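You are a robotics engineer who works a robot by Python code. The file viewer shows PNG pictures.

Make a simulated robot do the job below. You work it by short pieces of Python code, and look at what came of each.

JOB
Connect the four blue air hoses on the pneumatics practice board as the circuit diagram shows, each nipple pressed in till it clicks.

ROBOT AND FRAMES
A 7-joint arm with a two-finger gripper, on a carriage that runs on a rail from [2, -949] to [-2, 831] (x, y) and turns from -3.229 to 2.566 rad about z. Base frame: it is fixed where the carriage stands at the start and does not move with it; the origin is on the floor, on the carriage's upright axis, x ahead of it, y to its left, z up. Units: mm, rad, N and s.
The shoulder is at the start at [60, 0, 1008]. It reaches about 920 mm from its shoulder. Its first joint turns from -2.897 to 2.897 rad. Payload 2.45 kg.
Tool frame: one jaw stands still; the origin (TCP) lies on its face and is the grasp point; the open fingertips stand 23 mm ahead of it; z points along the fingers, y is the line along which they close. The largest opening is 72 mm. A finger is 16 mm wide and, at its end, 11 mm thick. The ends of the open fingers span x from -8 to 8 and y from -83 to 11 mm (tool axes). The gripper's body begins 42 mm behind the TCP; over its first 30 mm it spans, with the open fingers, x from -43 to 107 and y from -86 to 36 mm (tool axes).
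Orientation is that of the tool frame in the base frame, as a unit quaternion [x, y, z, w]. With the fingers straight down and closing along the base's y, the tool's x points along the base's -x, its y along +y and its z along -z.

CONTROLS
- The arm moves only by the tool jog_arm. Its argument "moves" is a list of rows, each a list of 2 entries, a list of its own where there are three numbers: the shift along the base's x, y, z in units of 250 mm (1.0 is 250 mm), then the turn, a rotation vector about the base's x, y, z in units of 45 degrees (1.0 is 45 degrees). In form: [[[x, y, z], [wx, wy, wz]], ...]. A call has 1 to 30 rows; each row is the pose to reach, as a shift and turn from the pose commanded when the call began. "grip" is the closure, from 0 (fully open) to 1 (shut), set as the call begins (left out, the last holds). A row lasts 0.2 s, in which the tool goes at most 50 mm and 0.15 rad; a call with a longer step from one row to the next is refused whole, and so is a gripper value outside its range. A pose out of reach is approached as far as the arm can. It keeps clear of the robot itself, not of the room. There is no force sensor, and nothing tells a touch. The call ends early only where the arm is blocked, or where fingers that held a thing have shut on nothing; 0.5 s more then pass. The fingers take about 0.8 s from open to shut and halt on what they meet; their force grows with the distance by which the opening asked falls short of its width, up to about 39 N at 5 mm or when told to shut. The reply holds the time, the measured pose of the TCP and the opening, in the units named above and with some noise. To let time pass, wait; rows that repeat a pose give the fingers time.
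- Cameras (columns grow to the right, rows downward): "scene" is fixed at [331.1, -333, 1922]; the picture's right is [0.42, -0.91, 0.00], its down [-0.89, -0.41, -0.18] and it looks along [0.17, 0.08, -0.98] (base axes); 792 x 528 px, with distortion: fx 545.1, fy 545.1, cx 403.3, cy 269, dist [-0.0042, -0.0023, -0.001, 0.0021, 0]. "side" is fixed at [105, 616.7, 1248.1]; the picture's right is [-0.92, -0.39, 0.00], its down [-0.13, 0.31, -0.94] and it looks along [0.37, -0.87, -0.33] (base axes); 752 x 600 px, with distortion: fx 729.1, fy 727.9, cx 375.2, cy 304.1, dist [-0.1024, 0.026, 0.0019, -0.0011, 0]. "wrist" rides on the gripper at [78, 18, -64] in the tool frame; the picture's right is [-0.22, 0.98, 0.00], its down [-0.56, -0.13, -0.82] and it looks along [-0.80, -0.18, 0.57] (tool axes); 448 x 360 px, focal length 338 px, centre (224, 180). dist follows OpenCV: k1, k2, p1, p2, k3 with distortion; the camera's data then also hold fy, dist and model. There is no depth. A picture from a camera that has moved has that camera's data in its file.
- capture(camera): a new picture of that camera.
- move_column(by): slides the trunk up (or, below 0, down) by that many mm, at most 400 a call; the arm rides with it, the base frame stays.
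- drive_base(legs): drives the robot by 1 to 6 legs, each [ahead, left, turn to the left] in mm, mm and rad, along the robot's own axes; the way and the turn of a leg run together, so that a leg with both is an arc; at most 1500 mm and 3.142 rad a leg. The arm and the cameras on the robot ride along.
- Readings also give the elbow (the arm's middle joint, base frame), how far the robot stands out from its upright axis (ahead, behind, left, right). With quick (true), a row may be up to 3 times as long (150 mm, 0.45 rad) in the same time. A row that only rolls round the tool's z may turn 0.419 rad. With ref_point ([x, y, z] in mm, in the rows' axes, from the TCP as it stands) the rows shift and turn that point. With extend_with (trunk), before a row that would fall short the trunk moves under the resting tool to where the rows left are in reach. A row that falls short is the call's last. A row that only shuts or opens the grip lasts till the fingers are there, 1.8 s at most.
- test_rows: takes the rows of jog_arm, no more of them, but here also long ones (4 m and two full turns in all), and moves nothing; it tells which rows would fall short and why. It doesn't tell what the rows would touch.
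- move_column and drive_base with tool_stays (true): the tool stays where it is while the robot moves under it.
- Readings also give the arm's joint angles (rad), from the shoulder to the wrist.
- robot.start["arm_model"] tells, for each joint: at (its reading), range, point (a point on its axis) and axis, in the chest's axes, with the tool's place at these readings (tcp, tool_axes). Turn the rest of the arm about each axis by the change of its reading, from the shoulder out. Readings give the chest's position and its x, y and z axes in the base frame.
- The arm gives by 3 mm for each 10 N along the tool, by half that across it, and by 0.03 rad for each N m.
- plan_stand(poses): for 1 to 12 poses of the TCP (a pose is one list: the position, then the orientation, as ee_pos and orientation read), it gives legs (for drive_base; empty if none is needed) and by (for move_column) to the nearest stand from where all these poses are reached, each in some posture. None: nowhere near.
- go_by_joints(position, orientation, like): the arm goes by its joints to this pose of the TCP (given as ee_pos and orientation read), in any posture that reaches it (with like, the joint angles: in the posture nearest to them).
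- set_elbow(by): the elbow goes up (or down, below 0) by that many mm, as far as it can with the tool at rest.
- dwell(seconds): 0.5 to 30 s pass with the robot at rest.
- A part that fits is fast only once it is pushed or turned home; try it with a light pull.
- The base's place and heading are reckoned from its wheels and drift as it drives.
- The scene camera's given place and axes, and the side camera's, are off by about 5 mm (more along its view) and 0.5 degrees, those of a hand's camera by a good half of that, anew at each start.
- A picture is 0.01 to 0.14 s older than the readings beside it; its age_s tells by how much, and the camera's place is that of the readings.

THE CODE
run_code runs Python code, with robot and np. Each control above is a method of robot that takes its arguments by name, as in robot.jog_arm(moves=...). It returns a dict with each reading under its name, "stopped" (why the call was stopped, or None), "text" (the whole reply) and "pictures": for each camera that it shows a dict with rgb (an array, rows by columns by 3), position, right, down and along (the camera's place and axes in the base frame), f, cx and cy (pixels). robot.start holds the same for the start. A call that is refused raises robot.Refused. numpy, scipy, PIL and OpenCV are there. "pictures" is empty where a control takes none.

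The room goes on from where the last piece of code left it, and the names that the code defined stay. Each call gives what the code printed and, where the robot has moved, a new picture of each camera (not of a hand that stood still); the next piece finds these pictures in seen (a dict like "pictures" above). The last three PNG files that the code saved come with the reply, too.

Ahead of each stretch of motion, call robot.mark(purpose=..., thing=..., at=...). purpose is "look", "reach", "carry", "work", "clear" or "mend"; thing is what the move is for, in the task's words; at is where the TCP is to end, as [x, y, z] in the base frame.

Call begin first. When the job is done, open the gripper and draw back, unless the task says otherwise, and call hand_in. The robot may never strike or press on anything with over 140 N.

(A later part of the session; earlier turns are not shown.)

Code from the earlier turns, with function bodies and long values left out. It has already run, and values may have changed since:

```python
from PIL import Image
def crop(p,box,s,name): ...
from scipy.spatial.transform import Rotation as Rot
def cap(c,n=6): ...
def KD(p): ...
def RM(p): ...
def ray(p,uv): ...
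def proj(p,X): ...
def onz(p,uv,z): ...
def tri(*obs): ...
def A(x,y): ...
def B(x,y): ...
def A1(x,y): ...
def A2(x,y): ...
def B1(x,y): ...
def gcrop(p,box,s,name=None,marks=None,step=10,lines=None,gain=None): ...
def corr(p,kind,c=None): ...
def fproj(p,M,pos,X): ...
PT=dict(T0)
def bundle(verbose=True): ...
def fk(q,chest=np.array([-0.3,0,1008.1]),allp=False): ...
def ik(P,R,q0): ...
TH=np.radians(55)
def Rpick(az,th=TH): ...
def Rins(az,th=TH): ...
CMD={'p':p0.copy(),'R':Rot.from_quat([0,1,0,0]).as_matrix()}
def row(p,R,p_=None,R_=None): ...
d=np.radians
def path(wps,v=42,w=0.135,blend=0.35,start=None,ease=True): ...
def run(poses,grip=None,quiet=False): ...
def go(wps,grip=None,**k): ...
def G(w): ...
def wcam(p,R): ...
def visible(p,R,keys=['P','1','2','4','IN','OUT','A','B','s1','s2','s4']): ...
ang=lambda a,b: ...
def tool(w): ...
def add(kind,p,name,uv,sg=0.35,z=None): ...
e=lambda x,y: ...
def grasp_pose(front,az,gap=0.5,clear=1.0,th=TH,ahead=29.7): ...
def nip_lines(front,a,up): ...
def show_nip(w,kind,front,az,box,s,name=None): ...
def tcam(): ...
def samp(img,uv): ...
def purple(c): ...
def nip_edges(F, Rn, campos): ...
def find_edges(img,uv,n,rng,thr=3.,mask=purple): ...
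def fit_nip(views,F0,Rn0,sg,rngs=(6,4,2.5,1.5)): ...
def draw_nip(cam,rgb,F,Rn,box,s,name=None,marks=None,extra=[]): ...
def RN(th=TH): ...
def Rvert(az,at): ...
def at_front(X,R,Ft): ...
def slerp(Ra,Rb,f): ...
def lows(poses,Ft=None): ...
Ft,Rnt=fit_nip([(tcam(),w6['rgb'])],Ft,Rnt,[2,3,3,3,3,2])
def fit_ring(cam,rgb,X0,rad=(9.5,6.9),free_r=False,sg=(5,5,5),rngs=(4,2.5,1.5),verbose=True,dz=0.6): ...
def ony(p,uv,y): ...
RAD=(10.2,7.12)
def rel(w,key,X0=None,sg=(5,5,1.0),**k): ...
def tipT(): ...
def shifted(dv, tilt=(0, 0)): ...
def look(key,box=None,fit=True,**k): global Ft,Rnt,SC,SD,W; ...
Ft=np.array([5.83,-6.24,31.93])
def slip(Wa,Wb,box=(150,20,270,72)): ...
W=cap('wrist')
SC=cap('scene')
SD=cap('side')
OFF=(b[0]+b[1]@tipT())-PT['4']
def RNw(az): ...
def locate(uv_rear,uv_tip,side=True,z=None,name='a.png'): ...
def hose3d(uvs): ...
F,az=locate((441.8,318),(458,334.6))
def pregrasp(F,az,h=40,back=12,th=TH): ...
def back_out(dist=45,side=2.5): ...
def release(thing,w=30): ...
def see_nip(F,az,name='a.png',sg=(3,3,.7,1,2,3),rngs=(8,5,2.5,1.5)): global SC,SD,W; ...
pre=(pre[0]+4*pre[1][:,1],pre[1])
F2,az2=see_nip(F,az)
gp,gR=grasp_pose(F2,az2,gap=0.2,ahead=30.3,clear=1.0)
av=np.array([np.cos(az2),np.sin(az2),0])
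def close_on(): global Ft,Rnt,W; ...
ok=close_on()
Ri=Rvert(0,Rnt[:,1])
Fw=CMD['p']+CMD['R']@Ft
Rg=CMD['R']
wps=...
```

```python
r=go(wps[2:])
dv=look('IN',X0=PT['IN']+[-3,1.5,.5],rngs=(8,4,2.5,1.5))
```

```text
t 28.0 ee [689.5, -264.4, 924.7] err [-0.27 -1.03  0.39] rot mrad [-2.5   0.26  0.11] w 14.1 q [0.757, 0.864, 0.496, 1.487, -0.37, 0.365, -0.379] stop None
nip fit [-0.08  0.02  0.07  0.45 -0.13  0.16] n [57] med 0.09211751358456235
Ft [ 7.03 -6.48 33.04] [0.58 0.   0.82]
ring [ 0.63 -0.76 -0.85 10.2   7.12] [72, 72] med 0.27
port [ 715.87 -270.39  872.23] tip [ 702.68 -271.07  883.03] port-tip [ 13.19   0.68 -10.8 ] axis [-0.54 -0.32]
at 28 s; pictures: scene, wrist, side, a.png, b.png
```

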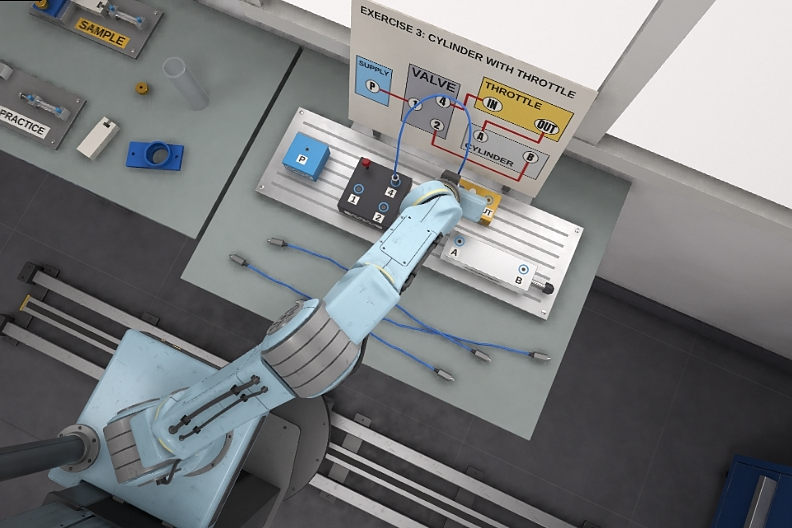

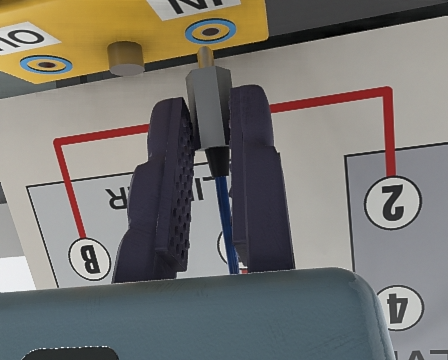

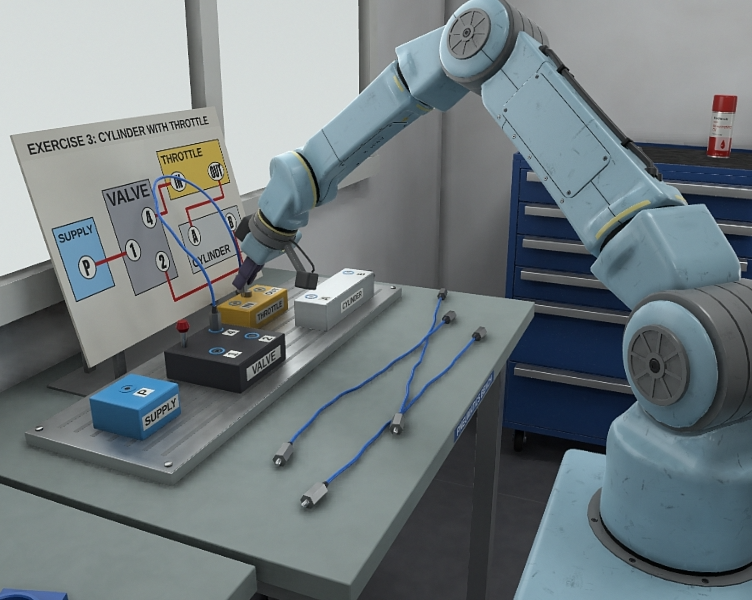

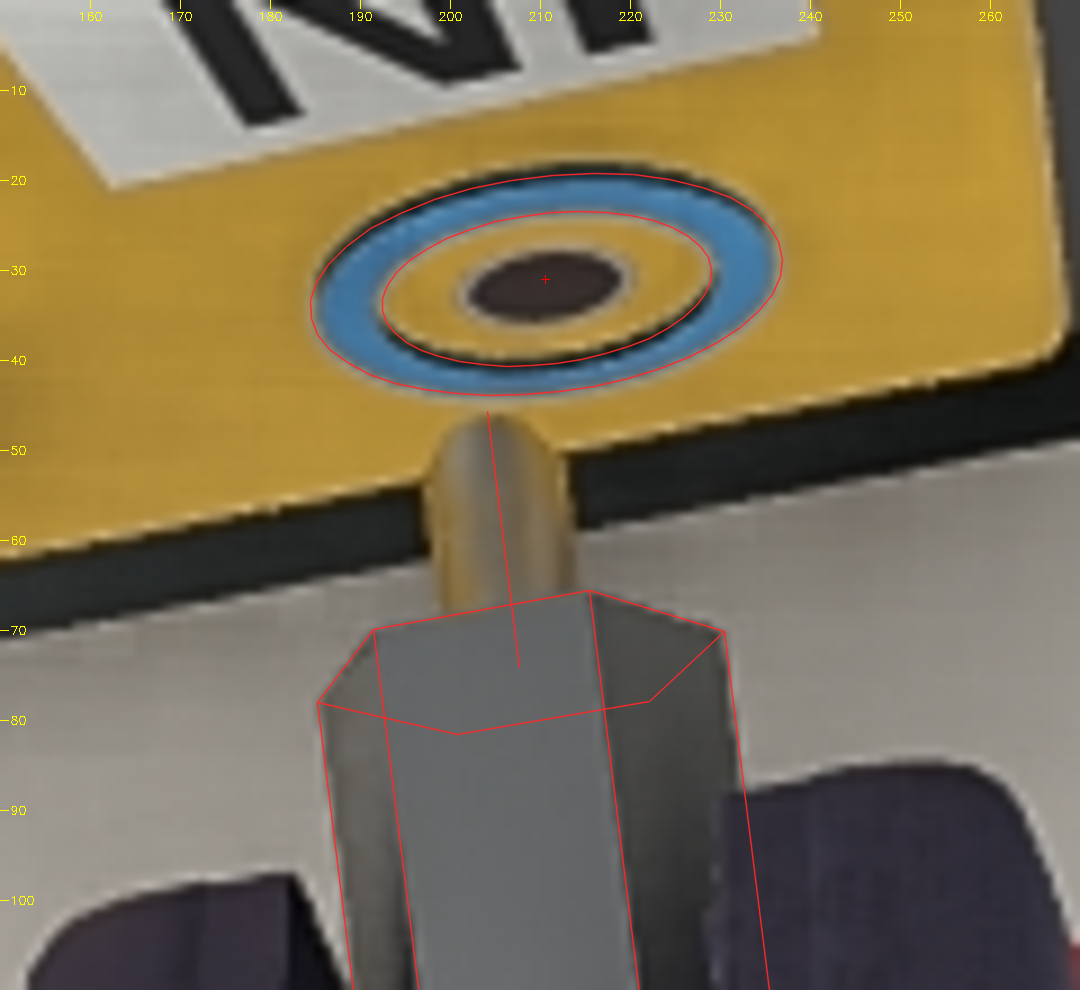

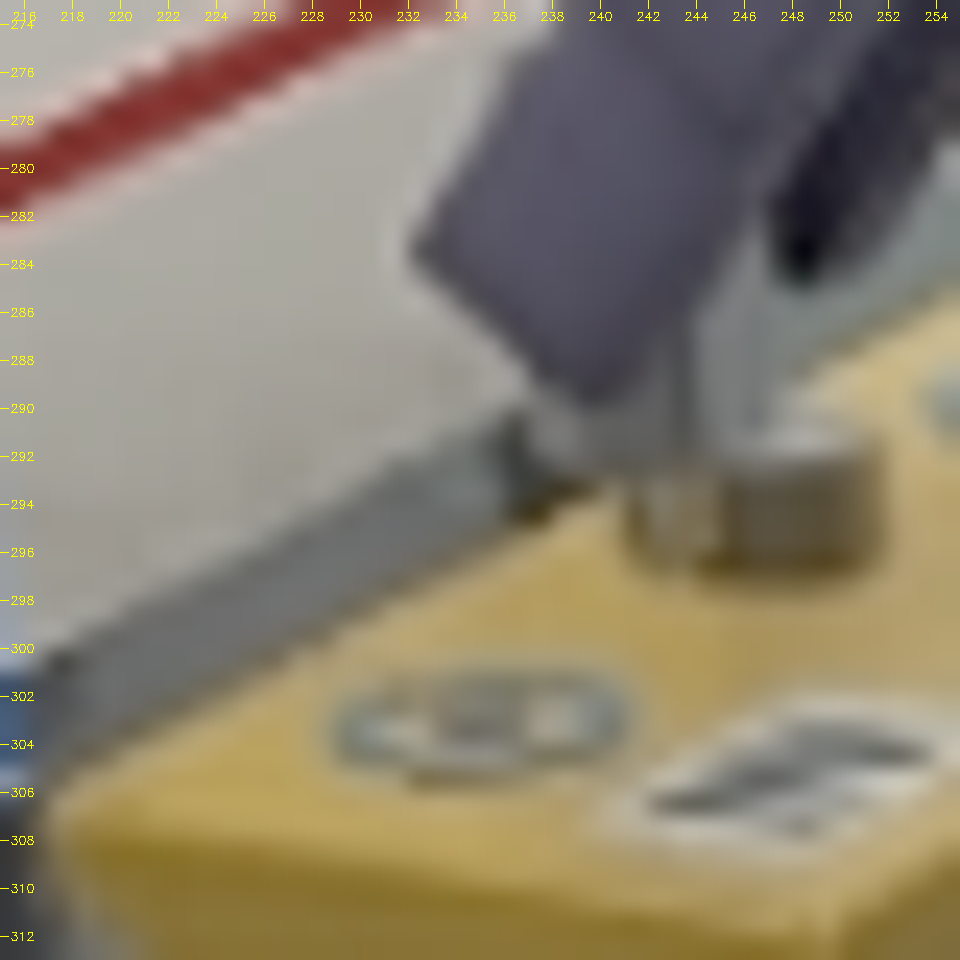

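```python
def side_rel(key,uv_port,uv_tip,dy):
    cs=corr(SD,'side'); v=ony(cs,uv_port,PT[key][1])-ony(cs,uv_tip,PT[key][1]-dy); print('side',v); return v
v=side_rel('IN',(235.1,303.1),(243.0,297.0),0.4)
dx=(v[0]+dv[0]+1.2)/2
r=go([shifted([dx,0.45,dv[2]+2.8],(-.3,-.3))],v=9)
dv=look('IN',X0=[715.9,-270.4,872.5])
```

```text
side [ 15.02   0.4  -11.88]
t 29.1 ee [703.3, -264.7, 914.7] err [-0.96 -1.57 -1.58] rot mrad [2.41 1.68 1.2 ] w 14.1 q [0.74, 0.906, 0.496, 1.429, -0.372, 0.38, -0.386] stop None
nip fit [-0.01  0.53 -0.01  3.3  -0.11 -0.48] n [49] med 0.14927963722865184
Ft [ 7.33 -6.49 33.48] [0.62 0.01 0.78]
ring [ 1.14  0.37  1.03 10.2   7.12] [65, 65] med 0.36
port [ 717.04 -270.03  873.53] tip [ 718.15 -269.96  874.41] port-tip [-1.11 -0.07 -0.88] axis [-3.53  0.72]
at 29 s; pictures: scene, wrist, side, a.png, b.png
```

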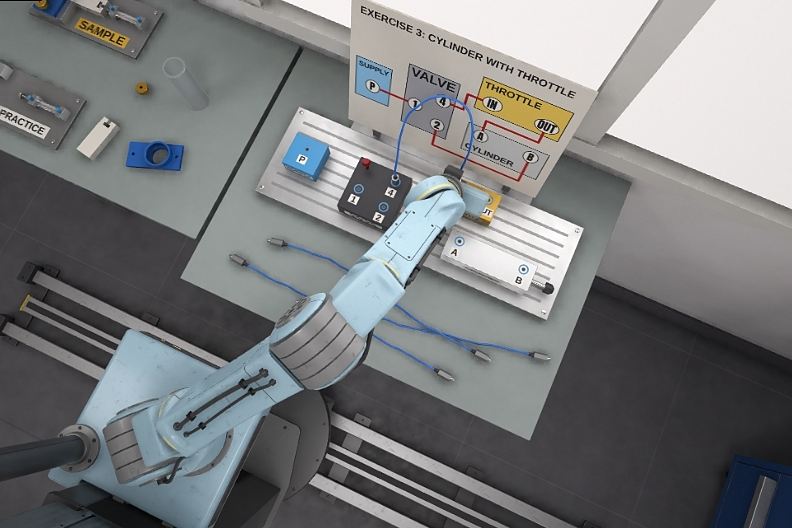

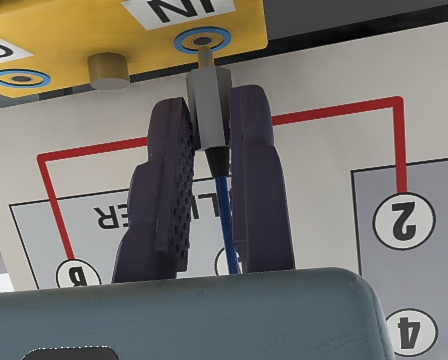

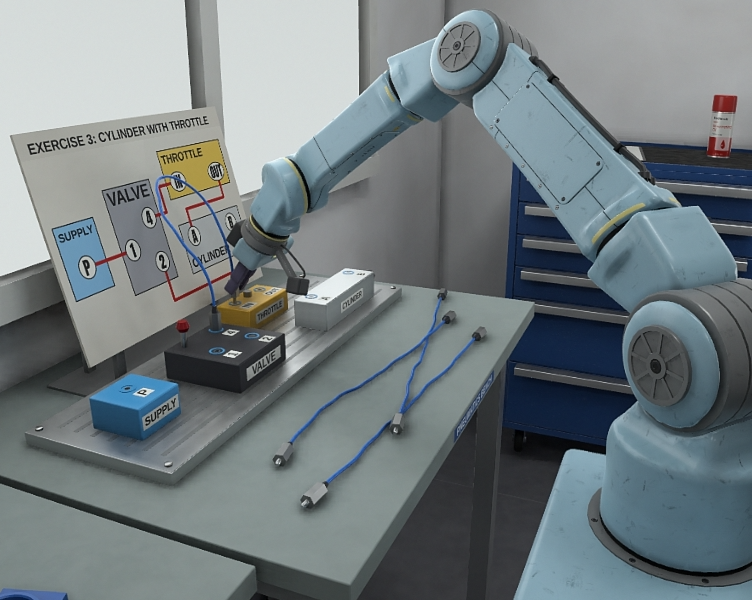

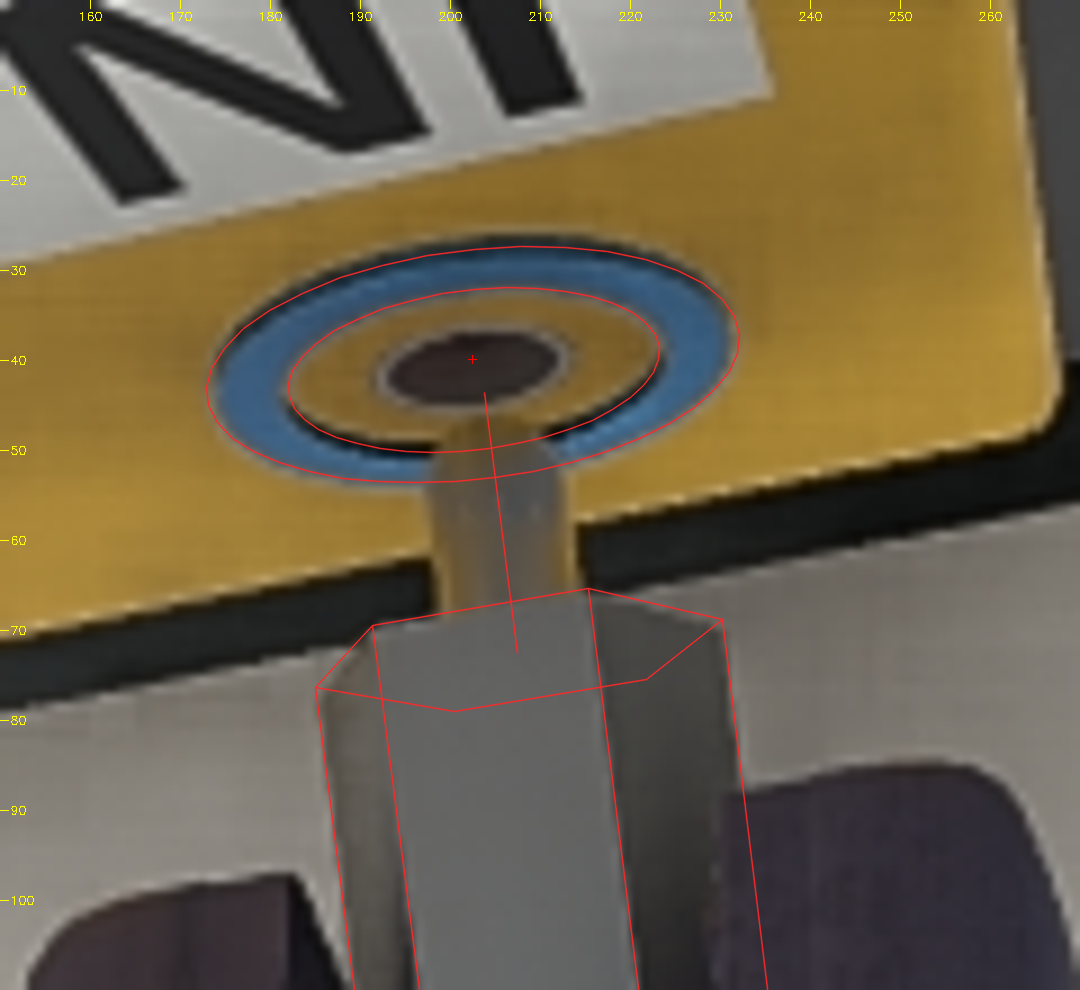

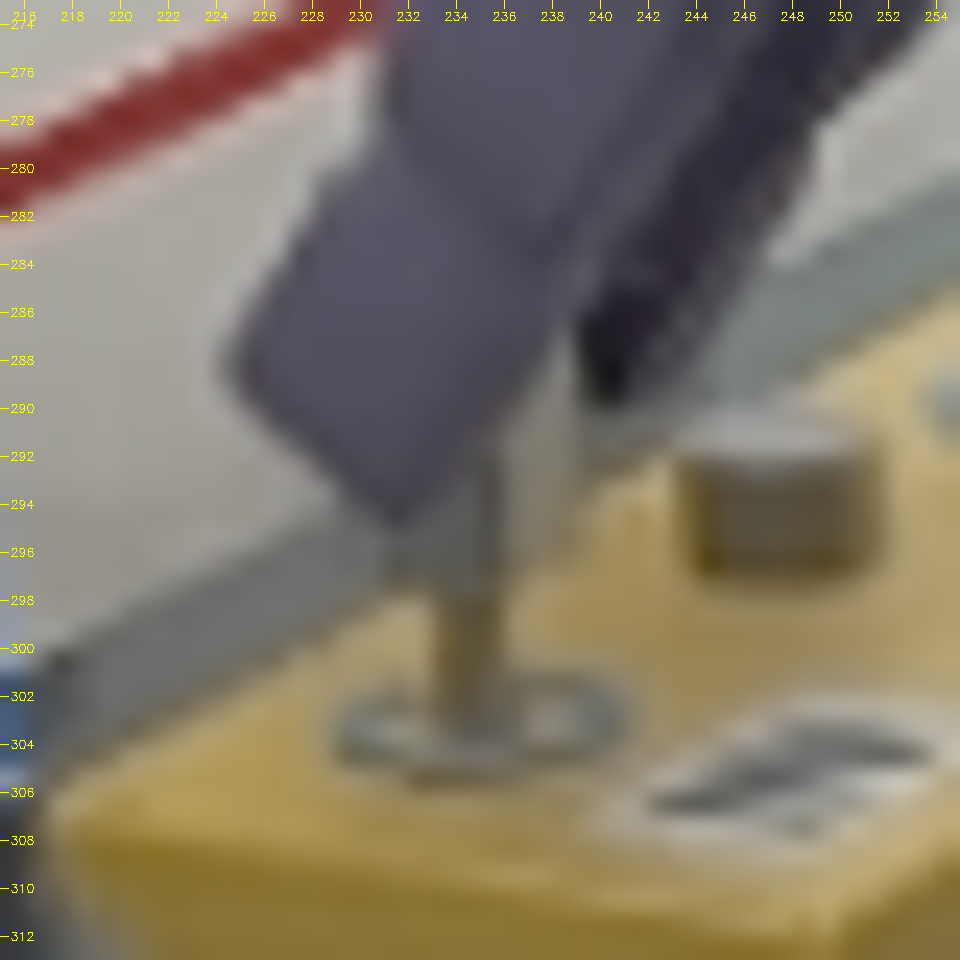

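```python
Ft=np.array([7.03,-6.48,33.04]); Rnt=Rnt@Rot.from_rotvec(d([-3.3,0.11,0.48])).as_matrix()
def look(key,fit=True,**k):
    global Ft,Rnt,W,SD,SC,PX
    W=cap('wrist');SD=cap('side');SC=cap('scene')
    if fit: Ft,Rnt=fit_nip([(tcam(),W['rgb'])],Ft,Rnt,[1,1,.25,.3,2,1],rngs=(2.5,1.5,1));print('Ft',Ft,Rnt[:,1])
    dv=rel(W,key,**k)
    p,R=tool(W); cw=corr(W,'wrist'); X=p+R@tipT()+dv; PX=X; t=np.linspace(0,2*np.pi,40)
    a=draw_nip(cw,W['rgb'],p+R@Ft,R@Rnt,(160,0,260,160),6,extra=[X+np.c_[np.cos(t)*rr,np.sin(t)*rr,0*t+.6] for rr in RAD],marks=proj(cw,[X]))
    u=proj(corr(SD,'side'),PT[key])[0].astype(int); b=gcrop(SD,(u[0]-16,u[1]-30,u[0]+20,u[1]+10),24,step=2,gain=.7)
    Image.fromarray(np.hstack([a,b])).save('a.png')
    return dv
def hdir():
    h=-CMD['R'][:,0].copy();h[2]=0;return h/np.linalg.norm(h)
def press(key,name,cx,cy,height,over=5.8):
    global W,SC,SD
    h=hdir(); c0=np.array([cx,cy,0.]); Z=np.array([0,0,1.])
    a=shifted(c0-Z*max(height-1,.5)); b=shifted(c0-Z*(height+6)); c=shifted(c0+h*1.2-Z*(height+10+over))
    robot.mark(purpose='work',thing='press the nipple into '+name,at=c[0].tolist())
    r=go([a+(2.5,),b+(4,),c+(3.3,)],blend=.1,ease=False)
    dv=look(key,fit=False,X0=PX,rngs=(4,2.5,1.5),sg=(1,1,1))
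    if dv[2]<8.6 or r['stopped']: print('NOT SEATED'); return False
    Ws=W; t=shifted(-h*1.2+Z*(over+2.6))
    robot.mark(purpose='work',thing='light pull on the nipple in '+name,at=t[0].tolist())
    r=go([t+(4.5,)],ease=False); W=cap('wrist'); slip(Ws,W); SC=cap('scene');SD=cap('side')
    Image.fromarray(np.hstack([gcrop(x,(160,20,260,110),7,gain=.7) for x in (Ws,W)])).save('a.png')
    return True
ok=press('IN','throttle IN',-.3,-.15,1.5)
gcrop(SC,(215,220,335,325),10,'b.png',step=5)
```

```text
t 30.4 ee [704.3, -263.5, 903.0] err [-0.86 -0.22  4.02] rot mrad [ 0.5  -0.23  0.6 ] w 14.1 q [0.733, 0.923, 0.485, 1.433, -0.37, 0.353, -0.377] stop None
Traceback (most recent call last):
  File "code30", line 28, in <module>
    ok=press('IN','throttle IN',-.3,-.15,1.5)
  File "code30", line 21, in press
    dv=look(key,fit=False,X0=PX,rngs=(4,2.5,1.5),sg=(1,1,1))
                             ^^
NameError: name 'PX' is not defined
at 30 s; pictures: scene, wrist, side
```

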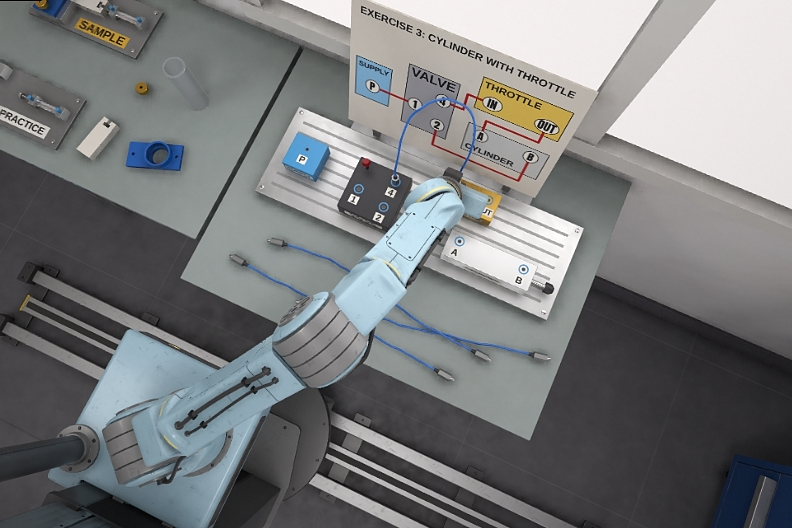

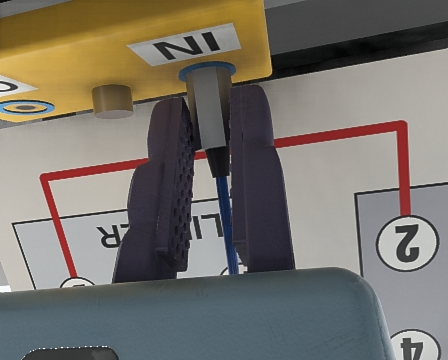

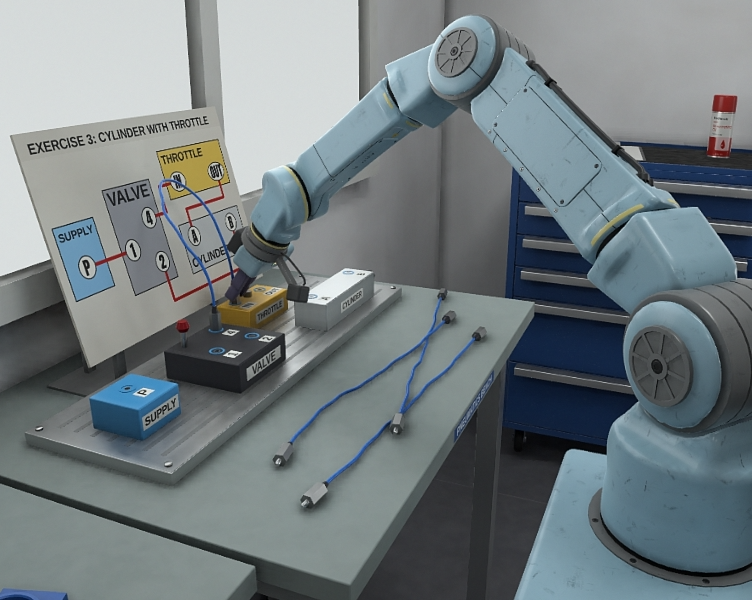

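```python
PX=np.array([717,-270,873.])
dv=look('IN',fit=False,X0=PX,sg=(1,1,1))
def pull(name,over=5.8):
    global W,SC,SD
    Ws=W; t=shifted(-hdir()*1.2+[0,0,over+2.6])
    robot.mark(purpose='work',thing='light pull on the nipple in '+name,at=t[0].tolist())
    r=go([t+(4.5,)],ease=False); W=cap('wrist'); slip(Ws,W); SC=cap('scene');SD=cap('side')
    Image.fromarray(np.hstack([gcrop(x,(160,20,260,110),7,gain=.7) for x in (Ws,W)])).save('a.png')
pull('throttle IN')
F,az=locate(A1(605,497),A1(425,450),name='b.png')
def pregrasp(F,az,h=28,back=10,th=TH):
    gp,gR=grasp_pose(F,az,th=th); return (gp+[-back*np.cos(az),-back*np.sin(az),h]+4*gR[:,1],gR)
pre=pregrasp(F,az)
wps=[back_out(50,2)+(25,),(np.array([570,-190,965.]),slerp(CMD['R'],pre[1],.3)),(pre[0]+[15,-40,35],slerp(CMD['R'],pre[1],.85)),pre]
lows(path(wps))
```

```text
ring [-1.94  1.01 -0.64 10.2   7.12] [51, 40] med 0.54
port [ 715.06 -268.99  872.36] tip [ 717.2  -269.24  862.41] port-tip [-2.15  0.26  9.95] axis [-0.08  0.22]
t 31.0 ee [704.6, -263.6, 903.0] err [ 0.64 -0.32 -4.38] rot mrad [ 4.91  6.1  -0.1 ] w 14.1 q [0.735, 0.922, 0.487, 1.431, -0.37, 0.365, -0.38] stop None
shift of block, of nipple in the hand picture (mm): [(array([ 0.01, -0.08]), 1.0), (array([-0.03,  0.1 ]), 1.0)]
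len 43.80274672351063 [464.47  33.13 827.  ] 99.79813451687203
nip fit [ 0.45  0.67 -0.46 -0.08  0.49  0.15] n [75, 39] med 0.11230686431412751
[464.81  33.86 826.54] 99.94543544361073
[ 696. -263.  919.] {'ftip': [702, -293, 896], 'body': [652, -349, 940], 'box': [703, -283, 983], 'cam': [594, -260, 912]}
[ 681. -261.  939.] {'ftip': [688, -291, 915], 'body': [637, -347, 959], 'box': [689, -282, 1003], 'cam': [579, -258, 931]}
[ 662. -252.  950.] {'ftip': [666, -281, 925], 'body': [616, -337, 969], 'box': [672, -275, 1013], 'cam': [560, -245, 947]}
[ 639. -237.  954.] {'ftip': [639, -264, 927], 'body': [588, -320, 971], 'box': [652, -265, 1014], 'cam': [538, -222, 961]}
[ 616. -221.  958.] {'ftip': [611, -246, 929], 'body': [560, -301, 974], 'box': [632, -254, 1014], 'cam': [517, -200, 974]}
[ 592. -205.  961.] {'ftip': [584, -228, 931], 'body': [533, -282, 977], 'box': [610, -244, 1014], 'cam': [497, -179, 988]}
[ 572. -189.  963.] {'ftip': [559, -209, 932], 'body': [508, -263, 978], 'box': [591, -232, 1011], 'cam': [481, -158, 999]}
[ 561. -171.  957.] {'ftip': [544, -188, 927], 'body': [494, -242, 973], 'box': [581, -220, 1000], 'cam': [476, -138, 1004]}
[ 553. -154.  950.] {'ftip': [546, -176, 919], 'body': [522, -246, 964], 'box': [572, -206, 987], 'cam': [475, -118, 1006]}
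[ 544. -136.  942.] {'ftip': [533, -155, 911], 'body': [508, -227, 952], 'box': [563, -192, 974], 'cam': [474, -99, 1007]}
[ 535. -118.  935.] {'ftip': [520, -134, 903], 'body': [493, -207, 942], 'box': [553, -178, 961], 'cam': [474, -81, 1008]}
[ 527. -101.  928.] {'ftip': [508, -113, 896], 'body': [479, -187, 932], 'box': [542, -163, 948], 'cam': [475, -65, 1008]}
[518. -83. 920.] {'ftip': [496, -91, 890], 'body': [465, -166, 923], 'box': [530, -148, 935], 'cam': [476, -50, 1007]}
[510. -65. 913.] {'ftip': [485, -70, 884], 'body': [450, -144, 915], 'box': [518, -131, 922], 'cam': [477, -36, 1005]}
[501. -47. 905.] {'ftip': [474, -48, 878], 'body': [437, -122, 906], 'box': [505, -115, 909], 'cam': [479, -23, 1002]}
[494. -30. 892.] {'ftip': [464, -26, 868], 'body': [424, -99, 894], 'box': [493, -97, 891], 'cam': [481, -11, 992]}
[487. -12. 876.] {'ftip': [456, -5, 855], 'body': [413, -77, 880], 'box': [481, -79, 871], 'cam': [484, 0, 978]}
[484.  -3. 869.] {'ftip': [492, 13, 849], 'body': [528, -44, 873], 'box': [475, -70, 861], 'cam': [490, -22, 970]}
at 31 s; pictures: scene, wrist, side, a.png, b.png
```

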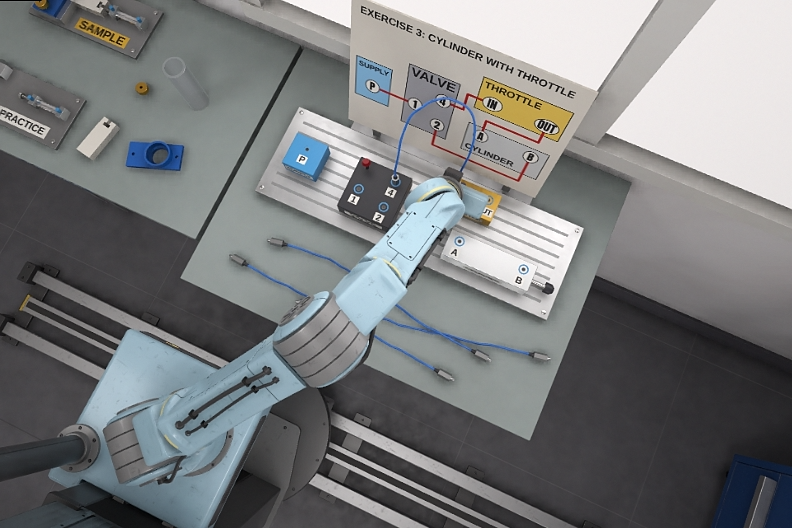

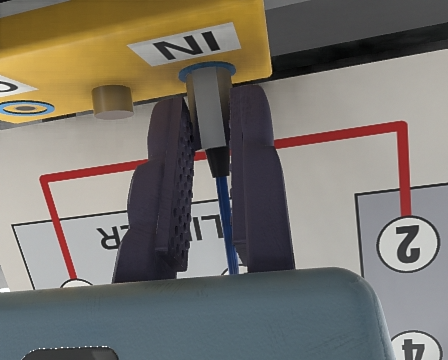

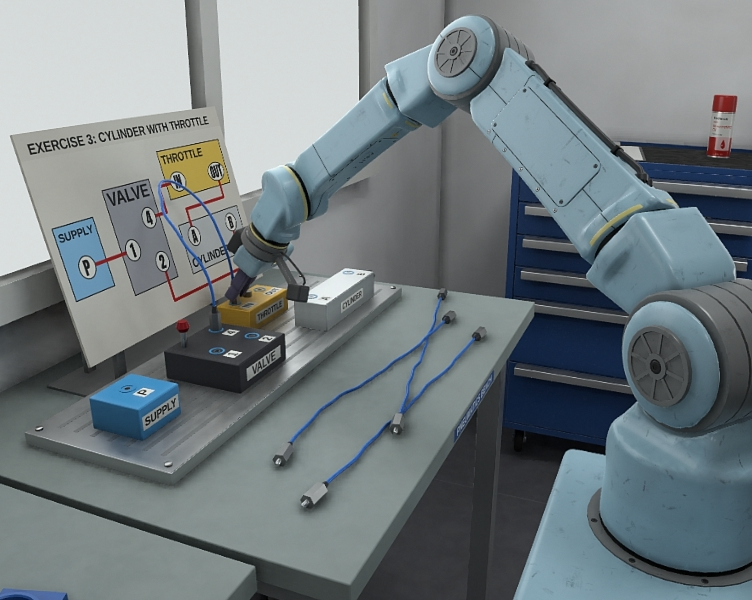

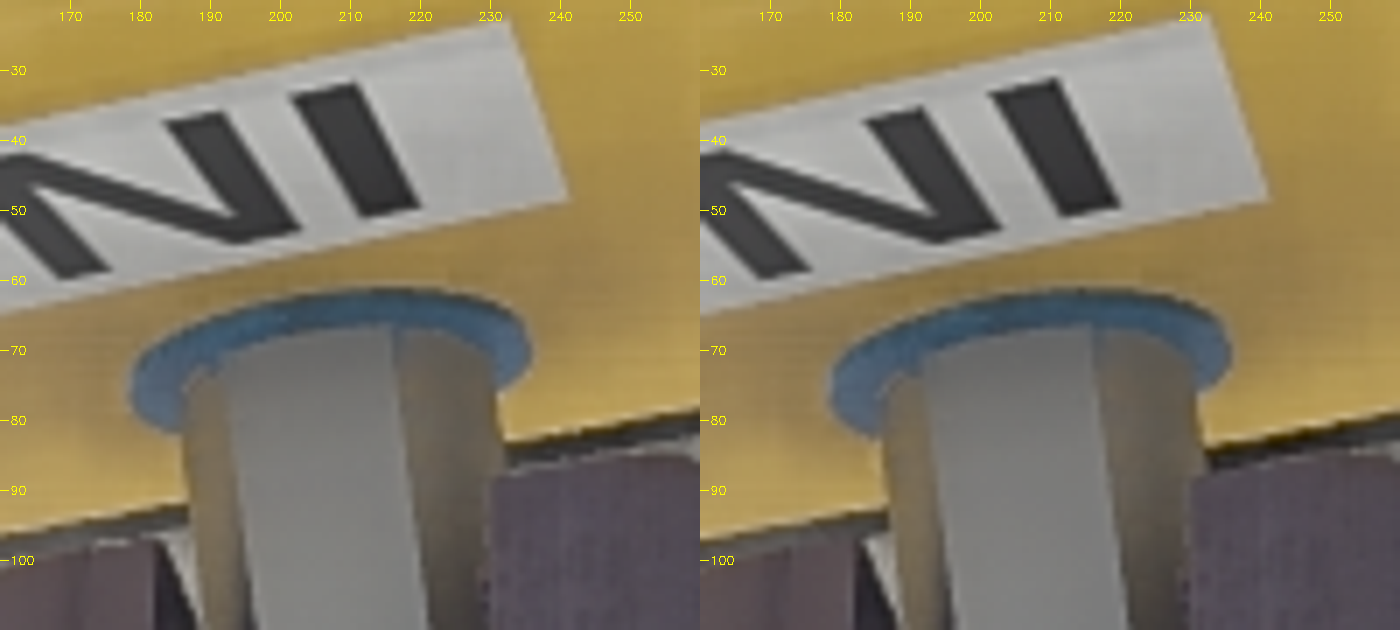

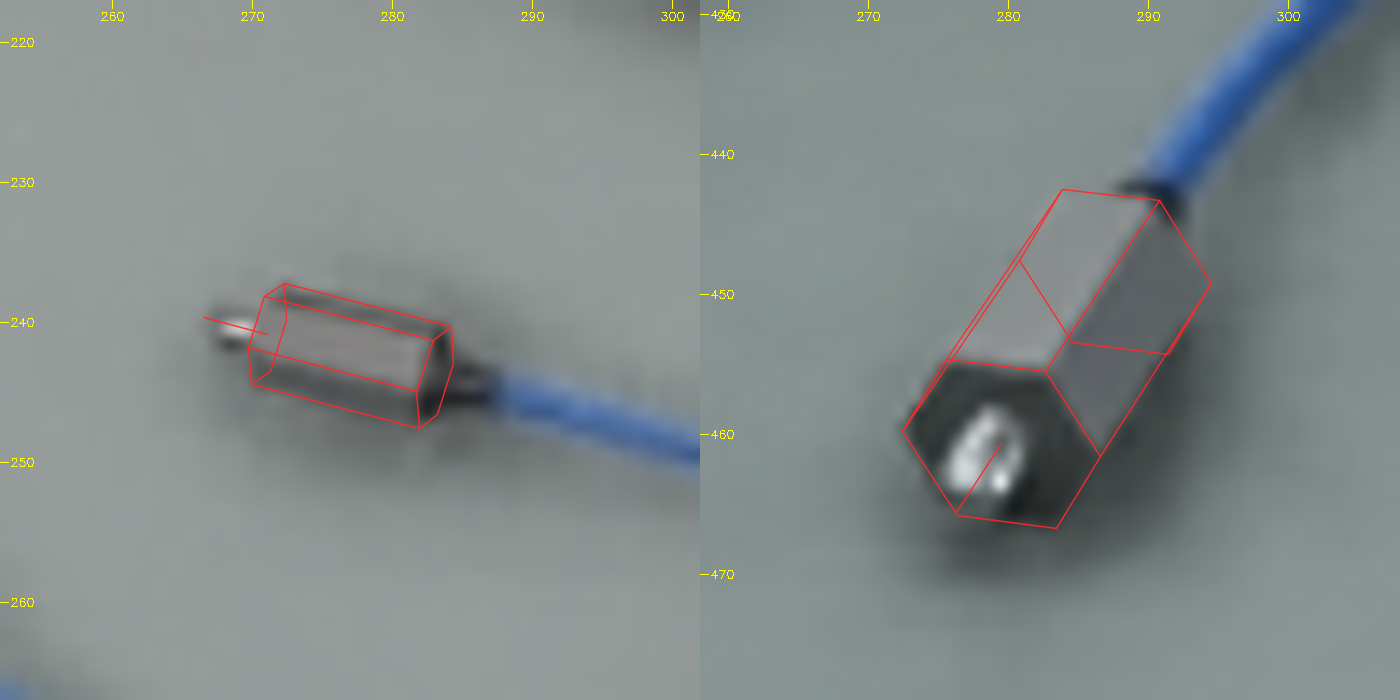

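```python
release('first hose nipple in throttle IN',w=23)
robot.mark(purpose='reach',thing='left nipple of the second blue hose',at=grasp_pose(F,az)[0].tolist())
wps[0]=back_out(50,2)+(25,)
r=go(wps)
F2,az2=see_nip(F,az)
```

```text
t 31.8 ee [704.7, -262.4, 904.7] err [-0.26 -0.12 -0.18] rot mrad [-3.92  1.68  1.3 ] w 23.4 q [0.728, 0.918, 0.48, 1.433, -0.37, 0.356, -0.374] stop None
t 35.9 ee [480.9, -4.1, 867.7] err [-3.16 -1.03 -1.05] rot mrad [-0.75 -1.65  1.19] w 23.4 q [0.675, 0.869, 0.48, 1.967, 0.311, 1.098, 0.328] stop None
nip fit [  1.91  -0.42   0.33   0.26 -13.58   1.41] n [46] med 0.22404718382240363
F [466.77  33.78 826.87] az 101.37740871575765 tool-cmd [-1.28  0.28 -0.53] F in cmd frame [468.05  33.5  827.4 ] in tool [-11.56  -9.6   55.47]
at 36 s; pictures: scene, wrist, side, a.png
```

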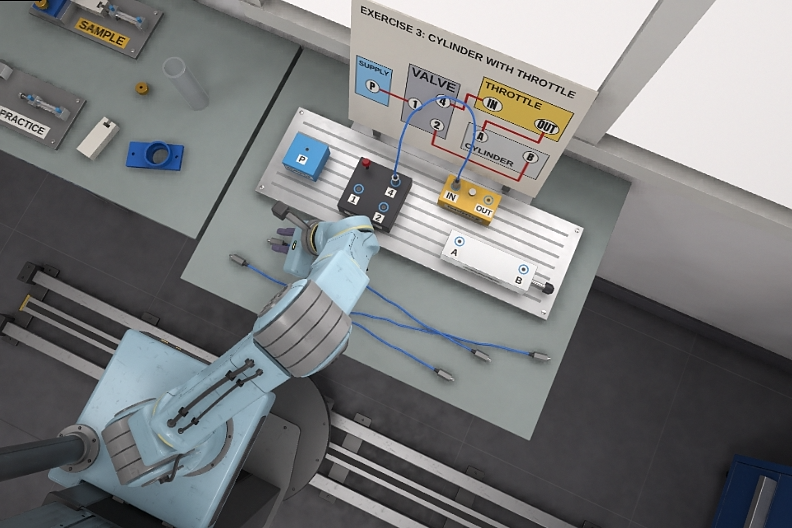

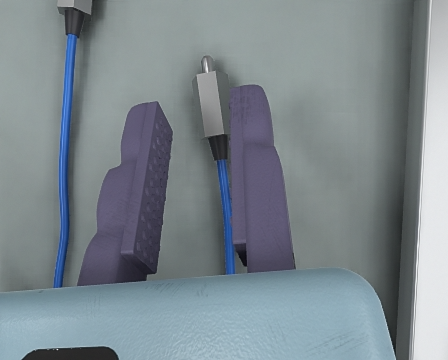

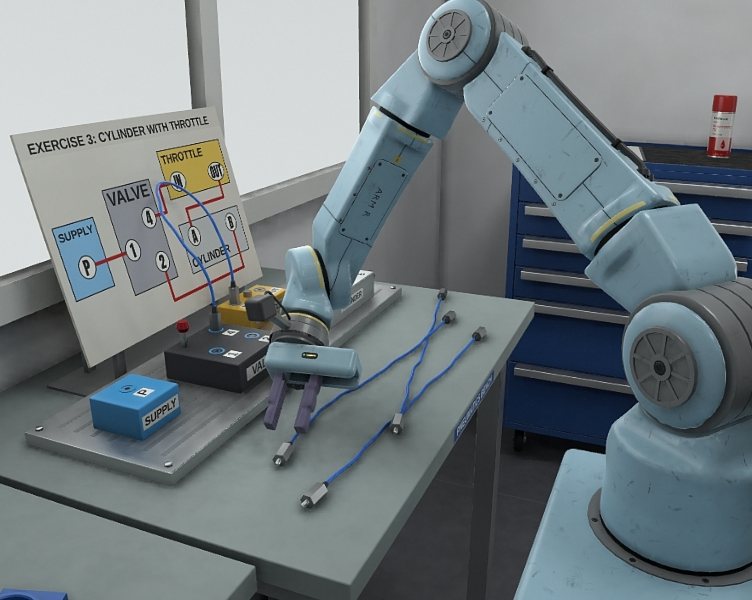

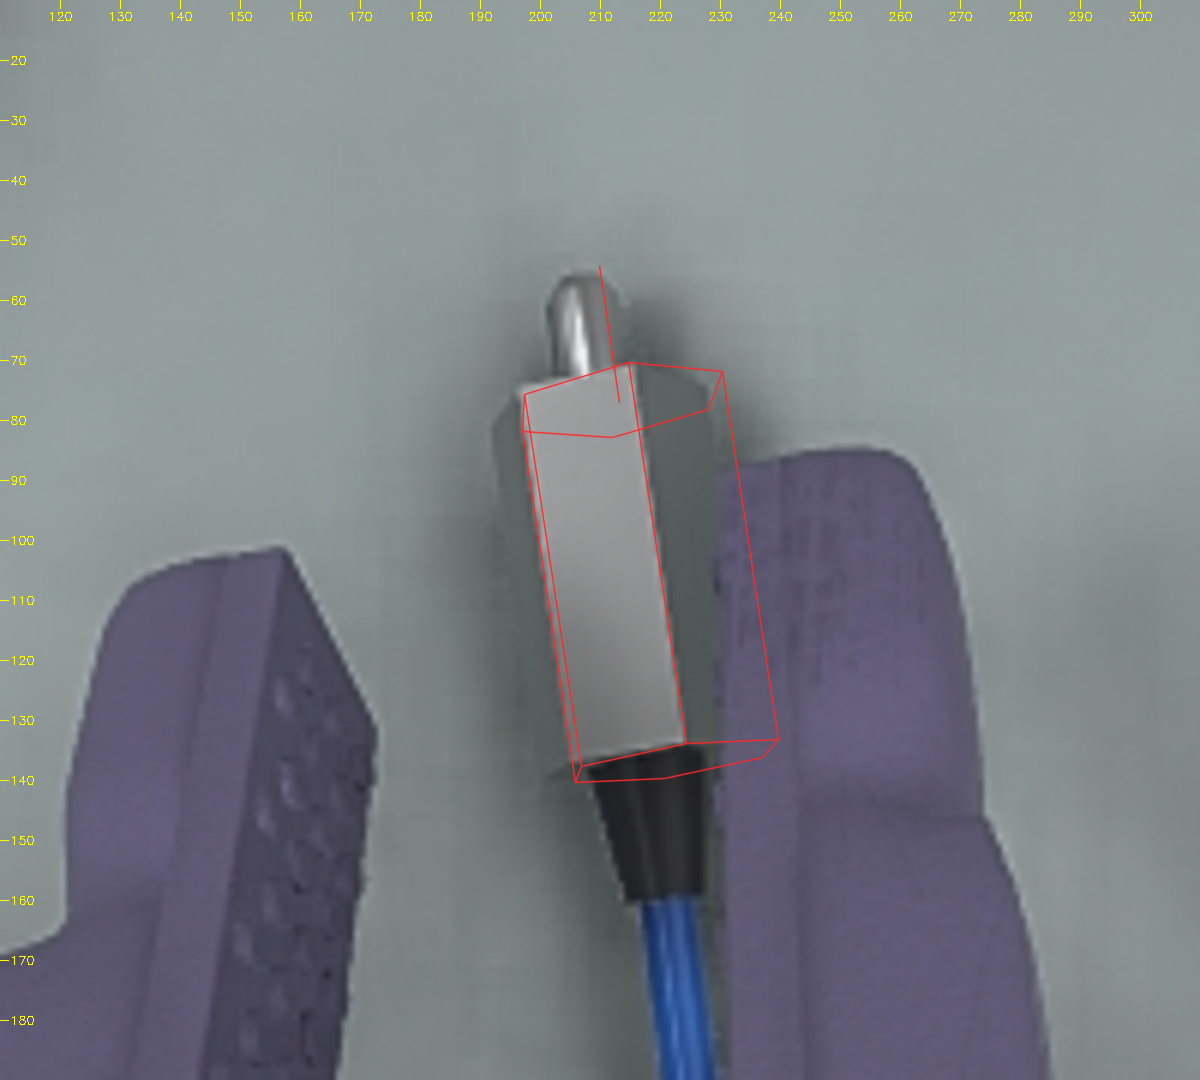

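```python
SGT=(3,3,.7,.3,.15,3)
F2,az2=see_nip(F,az,sg=SGT,rngs=(4,2.5,1.5),name='b.png')
def descend(F2,az2,w=28,gap=0.4):
    gp,gR=grasp_pose(F2,az2,gap=gap,ahead=29.7,clear=1.0); av=np.array([np.cos(az2),np.sin(az2),0])
    return go([(gp-3*av+[0,0,10]+1.0*gR[:,1],gR,20),(gp,gR,8)],blend=.15,grip=G(w))
if abs(az2-az)<d(3) and np.linalg.norm((F2-F)[:2])<5:
    r=descend(F2,az2,gap=0.2)
    F3,az3=see_nip((F2+F)/2,az2,sg=SGT,rngs=(5,2.5,1.5))
```

```text
nip fit [ 0.32 -0.37  0.32  0.01  0.02  0.61] n [63] med 0.10541478032637962
F [465.19  33.55 826.86] az 100.55209291742882 tool-cmd [-1.28  0.28 -0.53] F in cmd frame [466.47  33.27 827.39] in tool [-11.54 -11.19  55.51]
t 36.9 ee [478.6, 5.3, 840.0] err [-1.45 -0.29 -0.75] rot mrad [-2.09 -0.63 -2.39] w 28.5 q [0.654, 0.93, 0.471, 1.972, 0.335, 1.035, 0.307] stop None
nip fit [-0.59  0.34  0.29 -0.11  0.02  0.14] n [76] med 0.0966057058212933
F [464.99  33.79 827.26] az 100.69061237434835 tool-cmd [-0.43  0.11 -0.46] F in cmd frame [465.42  33.68 827.72] in tool [ 6.72 -9.35 32.25]
at 37 s; pictures: scene, wrist, side, b.png, a.png
```

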